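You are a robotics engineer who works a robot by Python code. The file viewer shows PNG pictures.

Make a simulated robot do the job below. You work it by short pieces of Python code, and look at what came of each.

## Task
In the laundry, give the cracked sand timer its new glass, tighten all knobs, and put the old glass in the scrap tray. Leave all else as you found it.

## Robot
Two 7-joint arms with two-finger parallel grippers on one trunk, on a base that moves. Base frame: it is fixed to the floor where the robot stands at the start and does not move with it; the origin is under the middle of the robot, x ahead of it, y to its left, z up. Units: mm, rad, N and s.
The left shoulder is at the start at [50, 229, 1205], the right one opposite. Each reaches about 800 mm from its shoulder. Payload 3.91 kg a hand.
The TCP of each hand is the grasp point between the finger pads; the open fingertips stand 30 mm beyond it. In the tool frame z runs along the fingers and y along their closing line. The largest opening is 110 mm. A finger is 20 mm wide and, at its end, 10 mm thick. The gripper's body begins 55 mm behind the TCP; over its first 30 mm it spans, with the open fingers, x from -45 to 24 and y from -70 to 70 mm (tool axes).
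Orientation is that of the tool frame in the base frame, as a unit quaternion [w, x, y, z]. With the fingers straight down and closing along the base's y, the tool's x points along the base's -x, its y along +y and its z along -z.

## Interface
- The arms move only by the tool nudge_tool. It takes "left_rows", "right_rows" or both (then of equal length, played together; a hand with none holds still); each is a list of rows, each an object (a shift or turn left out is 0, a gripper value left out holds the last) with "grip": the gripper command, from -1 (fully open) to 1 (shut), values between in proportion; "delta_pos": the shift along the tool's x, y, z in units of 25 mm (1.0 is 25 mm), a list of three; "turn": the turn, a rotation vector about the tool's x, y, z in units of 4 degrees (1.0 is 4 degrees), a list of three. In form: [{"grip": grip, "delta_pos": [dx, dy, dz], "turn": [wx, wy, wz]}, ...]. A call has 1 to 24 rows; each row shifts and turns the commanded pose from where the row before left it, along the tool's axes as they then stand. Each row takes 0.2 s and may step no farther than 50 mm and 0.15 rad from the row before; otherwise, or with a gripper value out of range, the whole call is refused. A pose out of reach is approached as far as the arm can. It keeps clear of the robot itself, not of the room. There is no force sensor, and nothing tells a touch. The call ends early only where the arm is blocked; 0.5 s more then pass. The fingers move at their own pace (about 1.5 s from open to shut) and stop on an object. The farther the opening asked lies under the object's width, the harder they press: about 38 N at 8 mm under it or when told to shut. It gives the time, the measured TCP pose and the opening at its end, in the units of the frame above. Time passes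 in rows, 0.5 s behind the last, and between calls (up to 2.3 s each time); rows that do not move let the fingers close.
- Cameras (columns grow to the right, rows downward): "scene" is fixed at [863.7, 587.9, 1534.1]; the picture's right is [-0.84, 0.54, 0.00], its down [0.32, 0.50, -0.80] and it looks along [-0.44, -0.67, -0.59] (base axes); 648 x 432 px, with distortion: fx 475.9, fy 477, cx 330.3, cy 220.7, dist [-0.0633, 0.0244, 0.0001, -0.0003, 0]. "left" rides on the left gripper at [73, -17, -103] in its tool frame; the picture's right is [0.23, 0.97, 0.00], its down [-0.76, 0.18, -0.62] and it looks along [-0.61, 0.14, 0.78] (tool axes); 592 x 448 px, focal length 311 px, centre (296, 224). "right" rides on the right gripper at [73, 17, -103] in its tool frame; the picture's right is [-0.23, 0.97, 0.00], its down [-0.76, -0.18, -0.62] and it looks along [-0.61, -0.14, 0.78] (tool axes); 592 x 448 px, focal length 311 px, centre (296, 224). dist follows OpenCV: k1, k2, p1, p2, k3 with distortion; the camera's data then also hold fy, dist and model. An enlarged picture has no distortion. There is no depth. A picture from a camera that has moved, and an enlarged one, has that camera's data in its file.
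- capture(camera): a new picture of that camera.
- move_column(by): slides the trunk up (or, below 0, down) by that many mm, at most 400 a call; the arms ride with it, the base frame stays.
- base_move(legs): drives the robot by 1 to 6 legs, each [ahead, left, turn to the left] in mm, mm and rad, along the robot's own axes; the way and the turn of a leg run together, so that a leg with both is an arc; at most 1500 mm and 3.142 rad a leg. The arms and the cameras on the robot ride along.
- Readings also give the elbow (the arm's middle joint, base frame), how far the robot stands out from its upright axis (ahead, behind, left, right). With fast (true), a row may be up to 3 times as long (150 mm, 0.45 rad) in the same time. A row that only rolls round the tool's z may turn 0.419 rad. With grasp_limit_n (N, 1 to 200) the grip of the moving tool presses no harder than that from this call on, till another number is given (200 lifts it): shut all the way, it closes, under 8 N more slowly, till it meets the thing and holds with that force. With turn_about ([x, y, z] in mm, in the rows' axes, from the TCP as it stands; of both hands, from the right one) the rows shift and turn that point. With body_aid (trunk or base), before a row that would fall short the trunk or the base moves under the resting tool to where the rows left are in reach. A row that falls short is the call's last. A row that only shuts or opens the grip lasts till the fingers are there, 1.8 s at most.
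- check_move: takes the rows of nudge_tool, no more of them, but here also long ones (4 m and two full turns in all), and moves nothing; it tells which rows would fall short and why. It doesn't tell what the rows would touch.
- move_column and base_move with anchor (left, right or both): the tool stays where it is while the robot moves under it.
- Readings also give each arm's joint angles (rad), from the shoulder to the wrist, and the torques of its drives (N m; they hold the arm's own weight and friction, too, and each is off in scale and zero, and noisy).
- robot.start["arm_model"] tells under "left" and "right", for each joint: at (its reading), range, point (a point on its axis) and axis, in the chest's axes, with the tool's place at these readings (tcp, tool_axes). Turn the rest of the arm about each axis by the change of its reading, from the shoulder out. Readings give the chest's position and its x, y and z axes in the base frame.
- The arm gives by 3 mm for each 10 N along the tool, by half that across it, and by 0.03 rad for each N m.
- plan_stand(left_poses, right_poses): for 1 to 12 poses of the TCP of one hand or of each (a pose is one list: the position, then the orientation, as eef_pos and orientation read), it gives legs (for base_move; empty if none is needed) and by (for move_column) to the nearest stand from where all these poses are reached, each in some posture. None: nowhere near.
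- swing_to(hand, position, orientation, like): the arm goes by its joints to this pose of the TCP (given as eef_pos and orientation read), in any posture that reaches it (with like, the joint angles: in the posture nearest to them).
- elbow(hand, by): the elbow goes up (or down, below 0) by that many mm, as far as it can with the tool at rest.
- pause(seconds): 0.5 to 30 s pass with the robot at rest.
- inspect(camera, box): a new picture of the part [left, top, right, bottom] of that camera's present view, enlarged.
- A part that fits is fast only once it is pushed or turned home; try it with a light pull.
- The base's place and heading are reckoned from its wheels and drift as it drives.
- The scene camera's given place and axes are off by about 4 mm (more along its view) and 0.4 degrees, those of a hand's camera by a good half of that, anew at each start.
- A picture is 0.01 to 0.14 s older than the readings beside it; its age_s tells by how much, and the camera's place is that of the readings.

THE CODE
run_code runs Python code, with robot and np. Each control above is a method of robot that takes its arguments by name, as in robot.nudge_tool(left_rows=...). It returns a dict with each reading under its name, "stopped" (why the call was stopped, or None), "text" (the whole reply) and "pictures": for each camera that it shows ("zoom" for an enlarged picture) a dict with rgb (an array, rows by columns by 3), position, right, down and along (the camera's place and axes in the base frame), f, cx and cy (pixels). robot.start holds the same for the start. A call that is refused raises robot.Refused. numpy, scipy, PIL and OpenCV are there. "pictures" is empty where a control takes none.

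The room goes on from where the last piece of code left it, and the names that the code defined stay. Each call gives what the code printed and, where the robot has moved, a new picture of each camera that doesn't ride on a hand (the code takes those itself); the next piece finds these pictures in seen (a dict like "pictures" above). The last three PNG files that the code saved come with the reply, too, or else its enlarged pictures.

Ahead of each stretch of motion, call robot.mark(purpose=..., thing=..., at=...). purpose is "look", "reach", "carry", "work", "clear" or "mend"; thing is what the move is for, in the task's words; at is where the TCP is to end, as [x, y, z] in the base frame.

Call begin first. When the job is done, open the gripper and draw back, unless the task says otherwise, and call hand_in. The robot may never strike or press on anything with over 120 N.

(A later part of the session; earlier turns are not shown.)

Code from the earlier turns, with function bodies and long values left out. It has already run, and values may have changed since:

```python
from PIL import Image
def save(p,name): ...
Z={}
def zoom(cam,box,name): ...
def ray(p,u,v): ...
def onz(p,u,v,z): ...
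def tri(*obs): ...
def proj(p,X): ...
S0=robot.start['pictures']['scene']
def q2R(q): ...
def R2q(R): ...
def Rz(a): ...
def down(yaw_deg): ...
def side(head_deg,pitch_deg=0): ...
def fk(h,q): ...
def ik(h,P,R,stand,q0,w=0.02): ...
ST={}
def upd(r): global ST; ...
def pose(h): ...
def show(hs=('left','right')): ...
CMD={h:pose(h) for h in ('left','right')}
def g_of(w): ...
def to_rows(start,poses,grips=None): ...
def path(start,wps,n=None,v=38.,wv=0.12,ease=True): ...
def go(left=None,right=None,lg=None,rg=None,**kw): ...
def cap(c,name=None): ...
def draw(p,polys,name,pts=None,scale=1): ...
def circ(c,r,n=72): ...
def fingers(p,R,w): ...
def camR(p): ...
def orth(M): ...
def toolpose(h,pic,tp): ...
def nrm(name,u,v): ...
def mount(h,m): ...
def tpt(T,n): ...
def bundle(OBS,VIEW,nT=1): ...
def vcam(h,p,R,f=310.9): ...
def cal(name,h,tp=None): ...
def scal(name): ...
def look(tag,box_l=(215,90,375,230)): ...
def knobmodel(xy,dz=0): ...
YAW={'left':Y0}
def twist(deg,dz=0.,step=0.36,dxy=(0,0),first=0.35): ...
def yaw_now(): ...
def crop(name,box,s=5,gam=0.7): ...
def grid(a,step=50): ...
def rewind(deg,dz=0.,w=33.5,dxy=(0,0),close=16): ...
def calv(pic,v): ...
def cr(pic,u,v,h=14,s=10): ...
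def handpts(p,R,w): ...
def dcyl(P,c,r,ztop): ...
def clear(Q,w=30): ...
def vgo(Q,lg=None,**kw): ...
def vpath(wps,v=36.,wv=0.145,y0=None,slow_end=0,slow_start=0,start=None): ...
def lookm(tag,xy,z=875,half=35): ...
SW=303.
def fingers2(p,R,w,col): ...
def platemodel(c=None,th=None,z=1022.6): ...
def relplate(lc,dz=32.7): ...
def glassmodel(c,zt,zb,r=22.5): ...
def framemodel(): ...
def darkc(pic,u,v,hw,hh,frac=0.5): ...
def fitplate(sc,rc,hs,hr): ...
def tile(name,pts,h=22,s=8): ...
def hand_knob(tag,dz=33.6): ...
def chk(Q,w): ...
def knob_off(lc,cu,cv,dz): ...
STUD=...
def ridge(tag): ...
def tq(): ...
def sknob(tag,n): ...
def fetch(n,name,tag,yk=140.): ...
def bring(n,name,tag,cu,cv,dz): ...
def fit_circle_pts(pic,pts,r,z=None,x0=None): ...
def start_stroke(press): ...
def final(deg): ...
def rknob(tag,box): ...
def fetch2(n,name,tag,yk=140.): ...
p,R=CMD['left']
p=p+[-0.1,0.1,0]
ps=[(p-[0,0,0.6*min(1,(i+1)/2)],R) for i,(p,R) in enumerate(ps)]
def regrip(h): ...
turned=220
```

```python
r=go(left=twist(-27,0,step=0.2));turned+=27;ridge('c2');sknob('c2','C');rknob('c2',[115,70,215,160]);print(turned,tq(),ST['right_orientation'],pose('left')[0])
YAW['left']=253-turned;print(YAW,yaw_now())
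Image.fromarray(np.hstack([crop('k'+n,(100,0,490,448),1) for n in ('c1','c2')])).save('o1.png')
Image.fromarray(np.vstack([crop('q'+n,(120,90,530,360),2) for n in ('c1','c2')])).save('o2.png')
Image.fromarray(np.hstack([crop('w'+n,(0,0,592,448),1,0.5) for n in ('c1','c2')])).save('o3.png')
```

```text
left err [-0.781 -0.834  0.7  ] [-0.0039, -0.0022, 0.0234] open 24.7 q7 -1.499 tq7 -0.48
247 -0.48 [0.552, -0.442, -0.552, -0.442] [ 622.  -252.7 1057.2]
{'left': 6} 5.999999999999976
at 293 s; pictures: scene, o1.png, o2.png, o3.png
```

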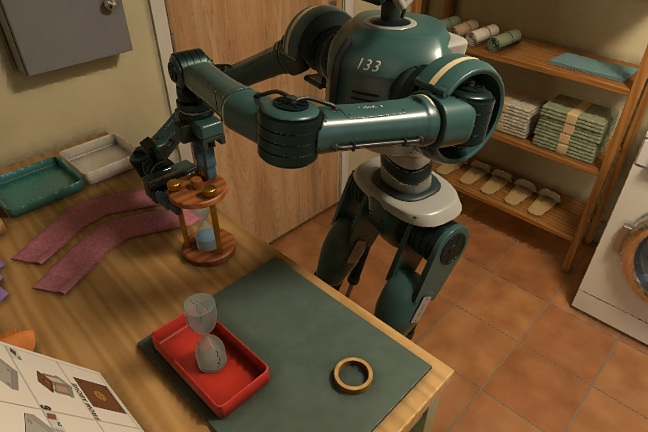

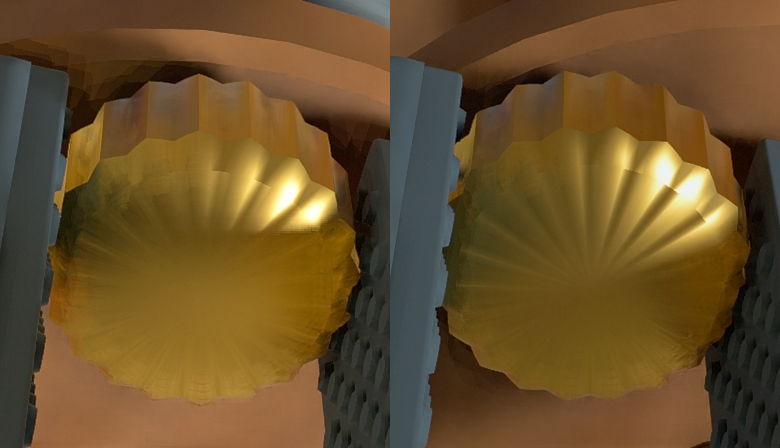

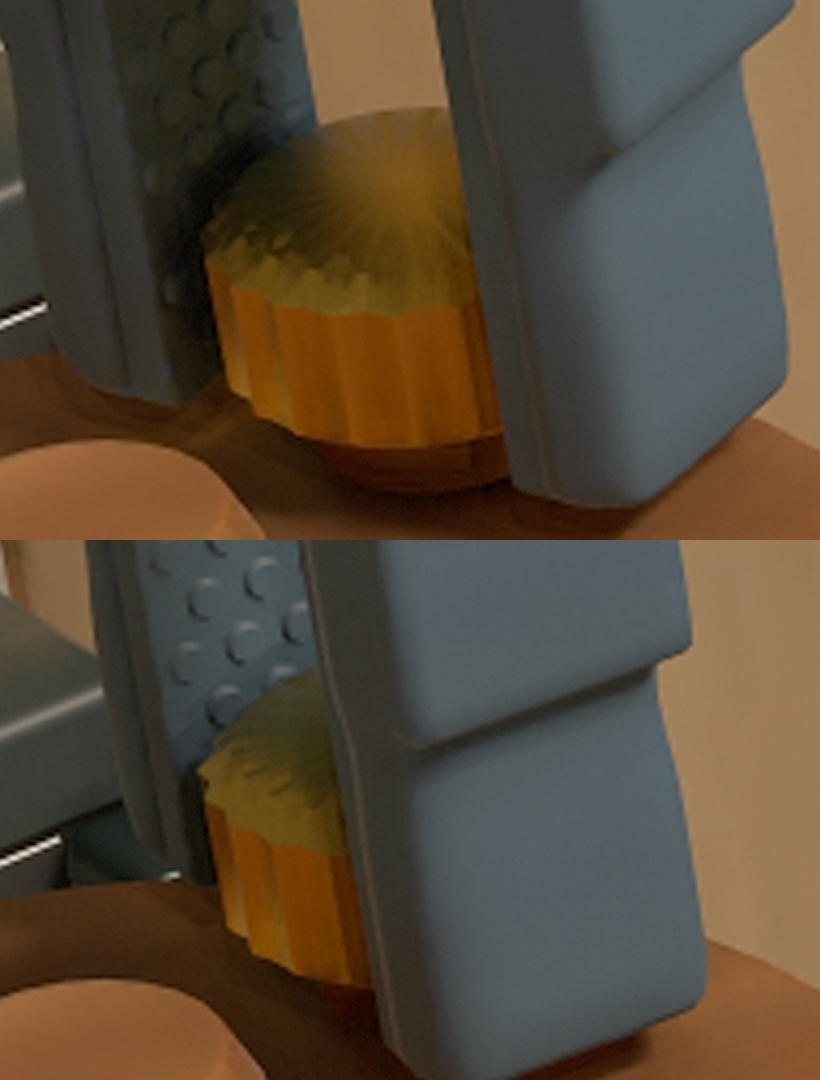

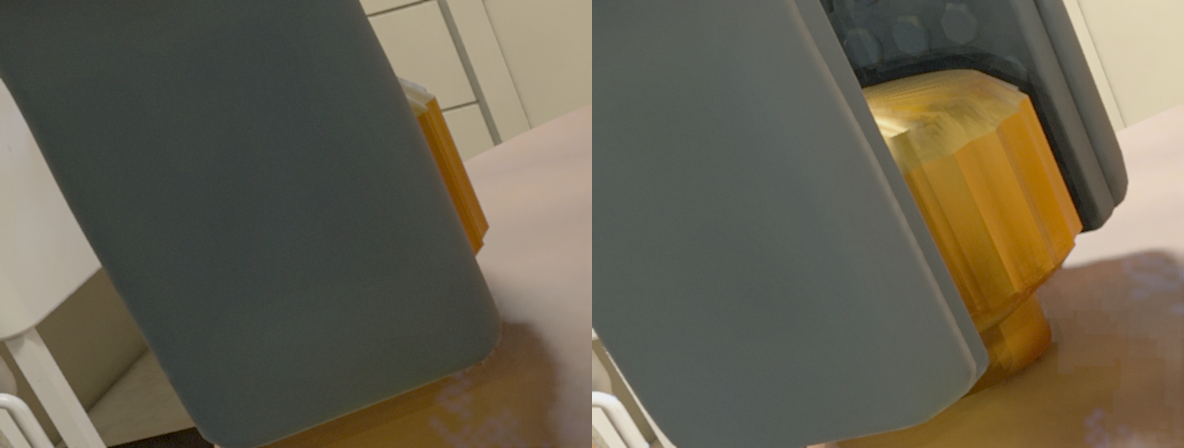

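```python
sknob('A_before','A')
p,R=CMD['left']
robot.mark(purpose='clear',thing='third knob',at=(p+[0,0,25]).tolist())
go(left=[(p,R)],lg=34)
off=np.array([-0.9,-0.8,0.3])
t=np.r_[STUD['A'],1056.3]-off
Q=vpath([(p[0],p[1],1079,14),((p[0]+t[0])/2,(p[1]+t[1])/2,1087,32),(t[0],t[1],1079,50),(t[0],t[1],t[2],56)],slow_start=2,slow_end=2.5,v=22)
print(Q)
robot.mark(purpose='reach',thing='first knob',at=t.tolist())
vgo(Q,lg=34)
lc=hand_knob('71')
```

```text
left err [-0.881 -0.934  0.8  ] [-0.0019, -0.0021, 0.0054] open 33.7 q7 -1.517 tq7 -0.03
[[ 622.781 -251.866 1064.708    8.304]
 [ 622.781 -251.866 1075.629   12.145]
 [ 623.796 -248.491 1081.718   18.124]
 [ 629.332 -230.072 1085.861   26.1  ]
 [ 635.087 -210.926 1086.838   34.077]
 [ 641.3   -190.255 1083.857   42.054]
 [ 644.616 -179.222 1078.981   50.009]
 [ 644.616 -179.222 1072.256   52.313]
 [ 644.616 -179.222 1062.714   54.617]
 [ 644.616 -179.222 1056.      56.   ]]
  left err [-1.816 -0.078  1.9  ] [-0.0027, 0.0008, 0.0081] open 33.7 q7 -0.714 tq7 -0.02
est [ 642.522 -179.071 1057.949] est-cmd [-2.094  0.151  1.949]
at 296 s; pictures: scene, o1.png
```

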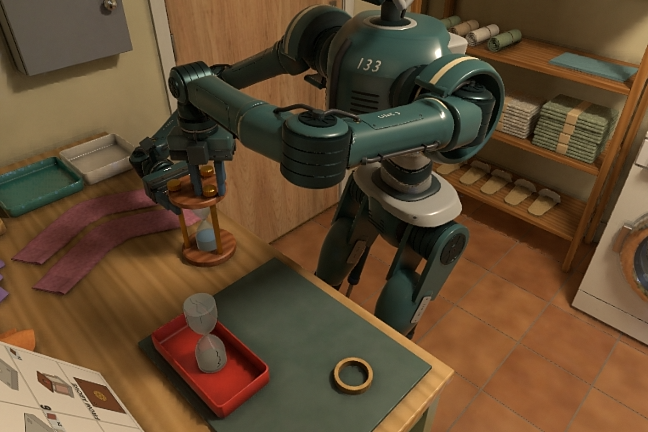

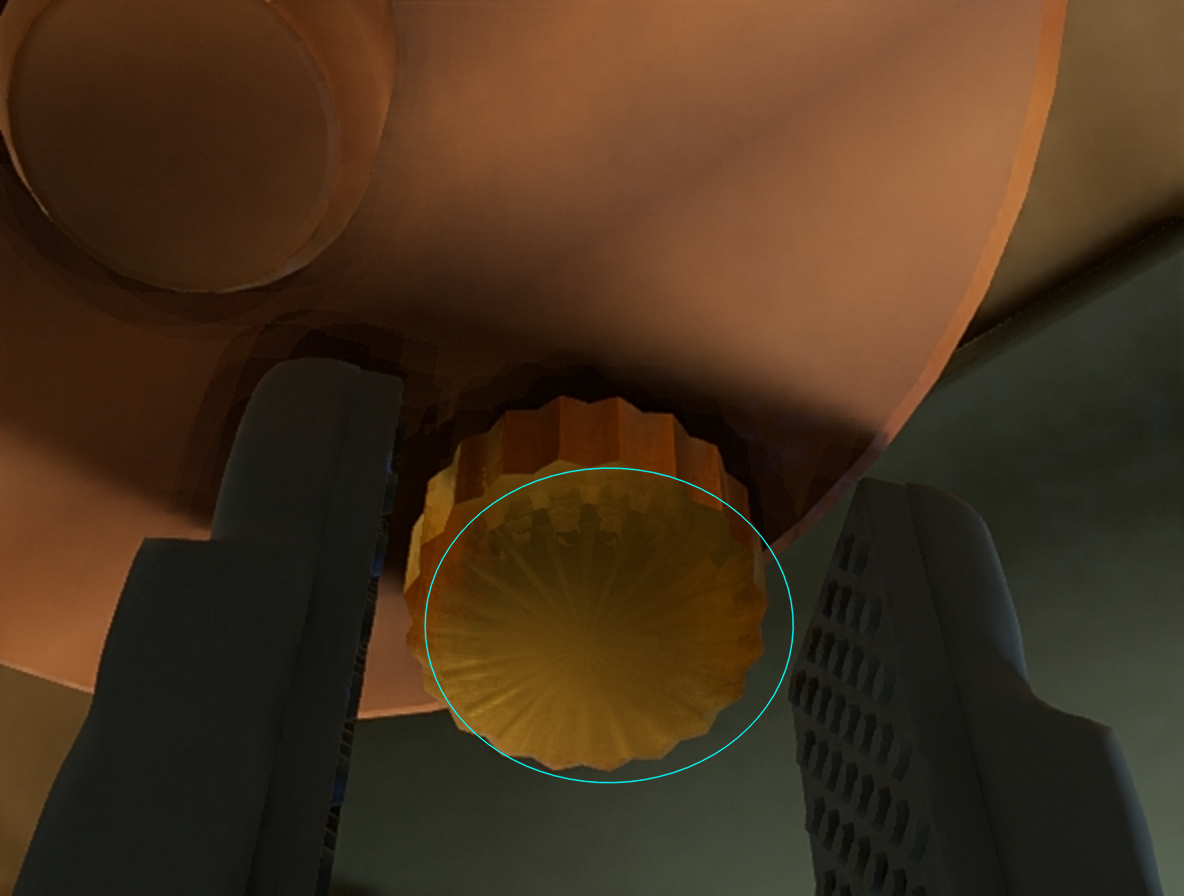

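```python
d=knob_off(lc,586,615,35.0);print(d)
p,R=CMD['left'];p2=p+R@np.r_[d*0.8,1.0]
robot.mark(purpose='work',thing='tighten first knob',at=p2.tolist())
go(left=[(p2,R),(p2,R)],lg=[None,16]);ridge('d0');sknob('d0','A')
r=go(left=twist(-45,0,step=0.2));ridge('d1');sknob('d1','A');YAW['left']-=45
print(tq(),ST['right_orientation'],pose('left')[0])
Image.fromarray(np.hstack([crop('k'+n,(100,0,490,448),1) for n in ('d0','d1')])).save('o1.png')
Image.fromarray(np.vstack([crop('q'+n,(120,90,530,360),2) for n in ('d0','d1')])).save('o2.png')
```

```text
[-0.344 -1.632]
  left err [-1.252  0.524  1.3  ] [-0.0018, -0.0009, 0.0063] open 25.1 q7 -0.717 tq7 -0.03
  left err [-0.852  0.924  1.2  ] [-0.0038, -0.0024, 0.0143] open 24.6 q7 -1.497 tq7 -0.24
-0.24 [0.552, -0.442, -0.552, -0.442] [ 645.  -178.8 1056.2]
at 298 s; pictures: scene, o1.png, o2.png
```

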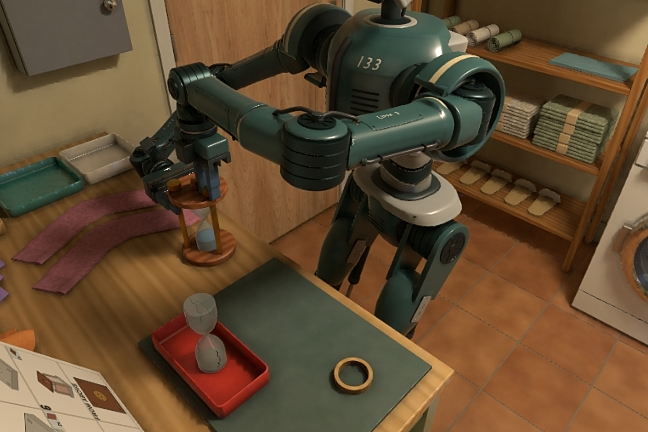

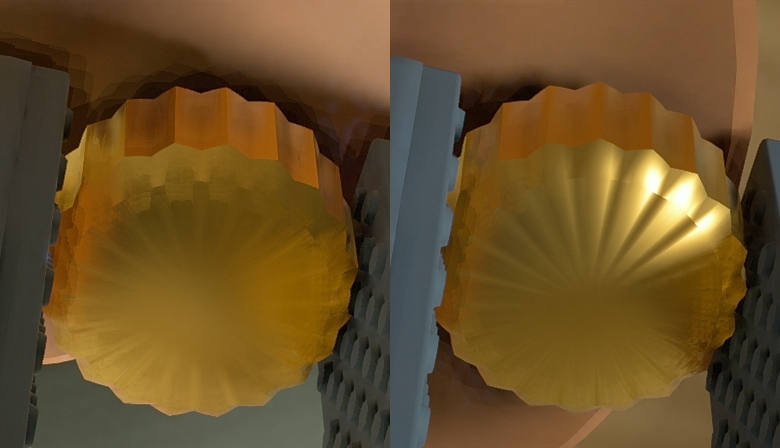

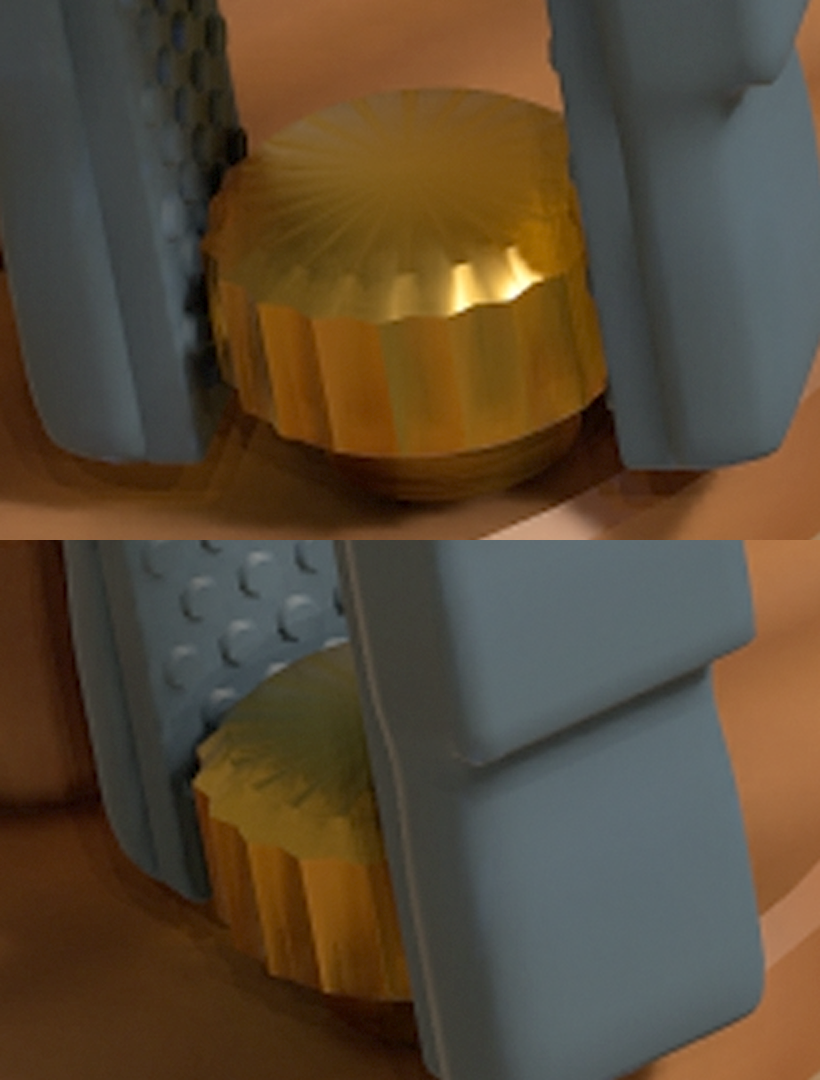

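```python
pl_,Rl=CMD['left'];pr_,Rr_=CMD['right']
robot.mark(purpose='clear',thing='sand timer',at=[600,-70,1170])
go(left=[(pl_,Rl)],lg=35)
go(right=[(pr_,Rr_)],rg=110)
Q=vpath([(pl_[0],pl_[1],1088,YAW['left']),(625,-140,1145,5),(595,-70,1170,0)],slow_start=2.5,v=28)
L=[(q[:3].copy(),down(q[3])) for q in Q]
apx=Rr_[:,2]
Rp=path(CMD['right'],[(pr_-apx*55,Rr_),(pr_-apx*105+[-25,0,35],Rr_)],n=len(L))
print(robot.check_move(left_rows=to_rows(CMD['left'],L),right_rows=to_rows(CMD['right'],Rp))['text'])
print([np.round(p) for p,R in Rp])
r=go(left=L,right=Rp,lg=[35,35,35]+[110]*(len(L)-3))
show()
zoom('scene',[140,150,260,280],'f1')
cap('right','f2');cap('left','f3')
```

```text
left err [-0.652  0.324  0.7  ] [-0.002, -0.0002, 0.0064] open 34.8 q7 -1.503 tq7 0.06
  right err [-0.094 -0.498  1.681] [0.0009, 0.0011, 0.0005] open 109.6 q7 -1.857 tq7 -0.07
every row is in reach
[array([ 665., -265.,  987.]), array([ 669., -278.,  987.]), array([ 673., -293.,  987.]), array([ 674., -307.,  987.]), array([ 673., -320.,  989.]), array([ 671., -333.,  996.]), array([ 667., -345., 1007.]), array([ 663., -354., 1017.]), array([ 660., -358., 1022.])]
  left err [-3.  -0.8  0.5] [-0.002, 0.0, 0.014] open 110.0 q7 -1.658 tq7 0.07
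  right err [0.172 1.815 1.781] [-0.0, -0.0, 0.0014] open 109.6 q7 -1.838 tq7 -0.09
left t 301.5 [ 592.   -70.8 1170.5] z [0.0, -0.002, -1.0] x [-1.0, -0.014, 0.0] open 110.0 
   q [ 1.871  0.513 -1.391  1.922 -1.204  1.773 -1.658] tq [10.03  0.16  5.26 -1.6   0.11 -0.04  0.07]
right t 301.5 [ 660.5 -356.2 1023.9] z [-0.23, 0.973, 0.0] x [0.0, 0.0, 1.0] open 109.6 
   q [ 0.955  1.019 -1.253  1.4   -0.241  1.438 -1.838] tq [12.45  4.08  6.74  1.81  0.98  0.32 -0.09]
f1 (436, 648, 3) {'position': array([ 863.7,  587.9, 1534.1]), 'right': array([-0.839,  0.544,  0.   ]), 'down': array([ 0.324,  0.499, -0.804]), 'along': array([-0.437, -0.674, -0.595]), 'f': 1584.5, 'cx': 761.3, 'cy': 237.2, 'age_s': 0.092}
at 301 s; pictures: scene, f1.png, f2.png, f3.png
```

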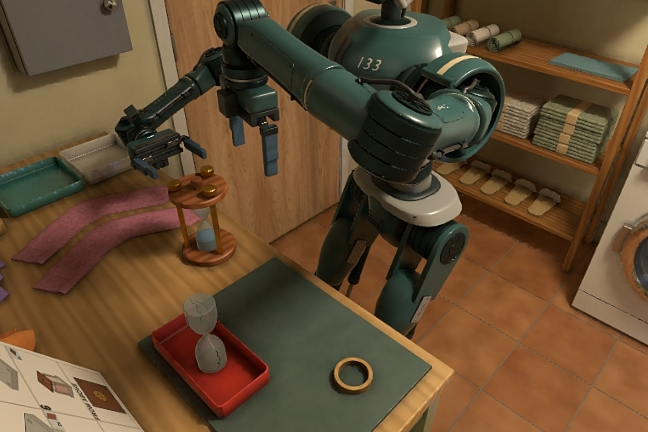

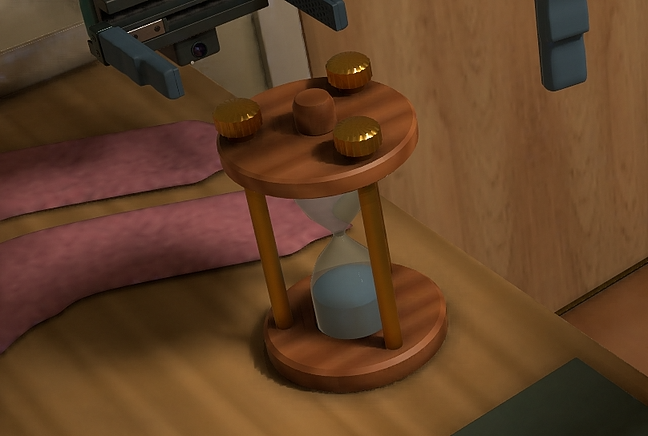

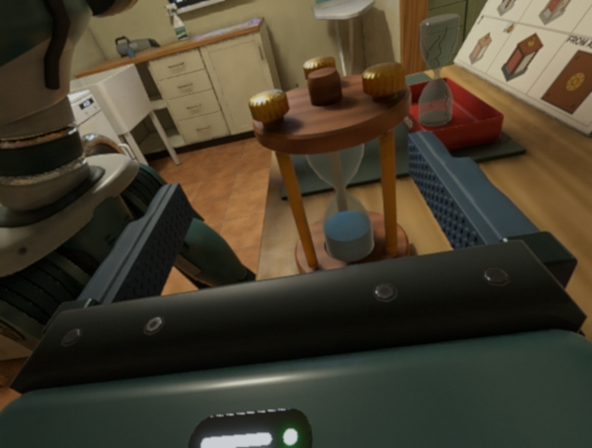

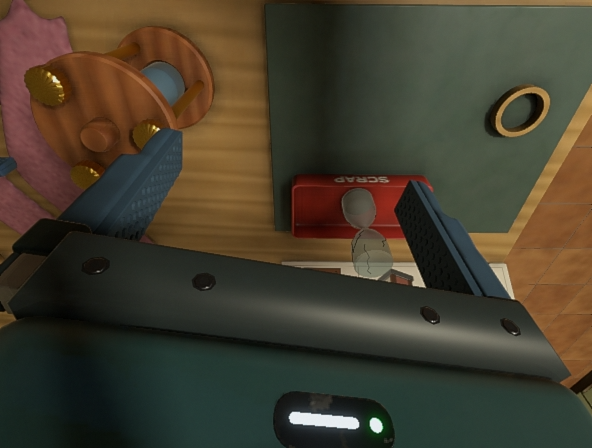

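```python
pr_,Rr_=CMD['right'];tgt=pr_+[-55,-45,75]
Rp=path(CMD['right'],[(tgt,Rr_)],v=28)
txt=robot.check_move(right_rows=to_rows(CMD['right'],Rp))['text'];print(txt)
if 'every row' in txt:
    robot.mark(purpose='clear',thing='sand timer',at=tgt.tolist())
    go(right=Rp)
a=robot.inspect(camera='scene',box=[160,158,240,222])['pictures']['zoom']['rgb']
Image.fromarray(grid(np.hstack([Z['s_top']['rgb'],a]),25)).save('o1.png')
b=robot.inspect(camera='scene',box=[160,215,250,275])['pictures']['zoom']['rgb']
Image.fromarray(np.hstack([Z['s_base']['rgb'],b])).save('o2.png')
c=robot.capture(camera='scene')['pictures']['scene']['rgb']
Image.fromarray(np.hstack([S0['rgb'],c])).save('o3.png')
```

```text
every row is in reach
  right err [ 1.772  1.315 -0.019] [-0.002, -0.0002, 0.0016] open 109.6 q7 -1.751 tq7 -0.1
at 303 s; pictures: scene, o1.png, o2.png, o3.png
```

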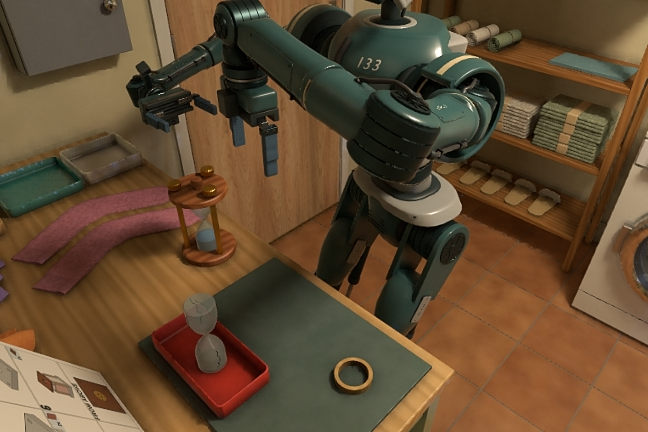

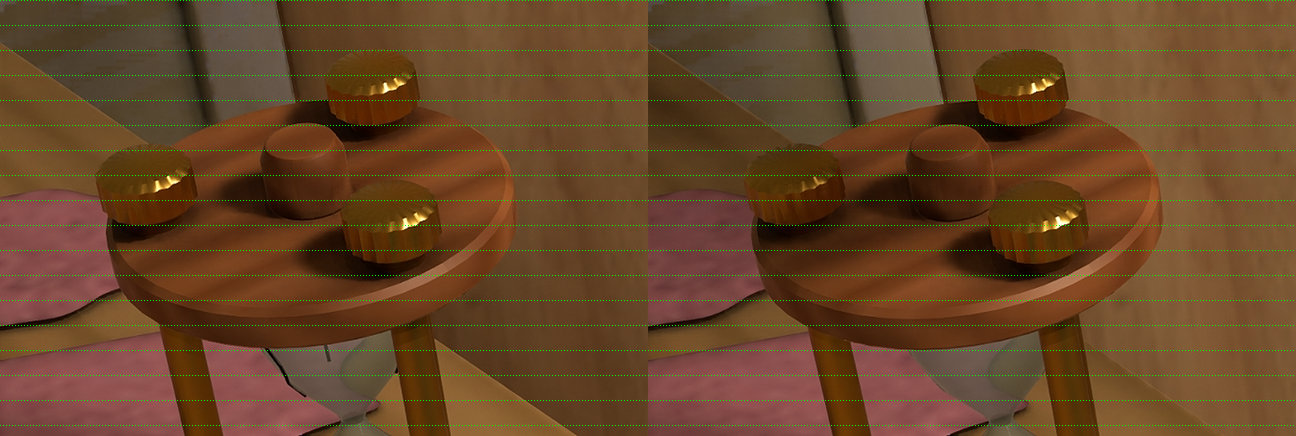

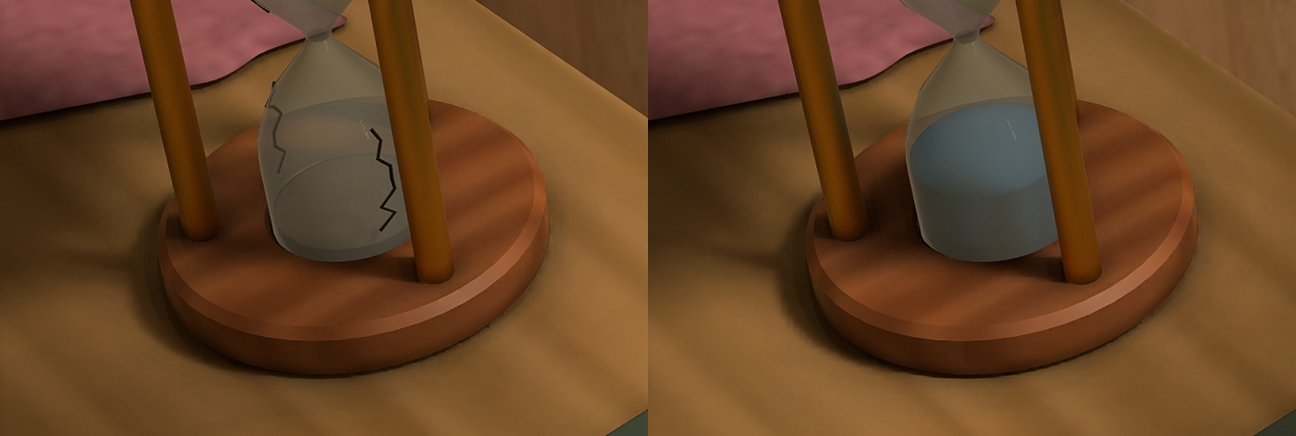

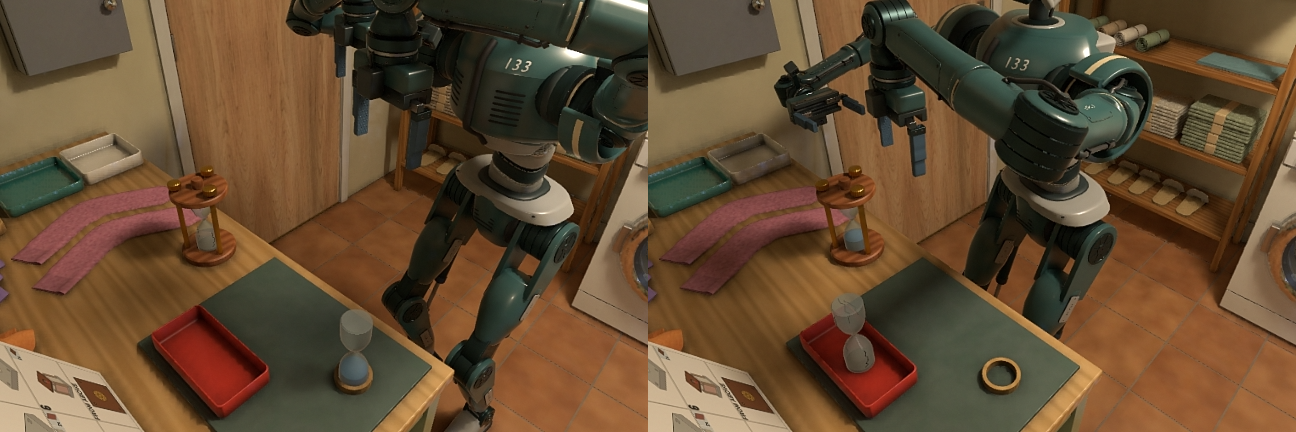

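Request:
hand_in()

```text
Handed in.
```

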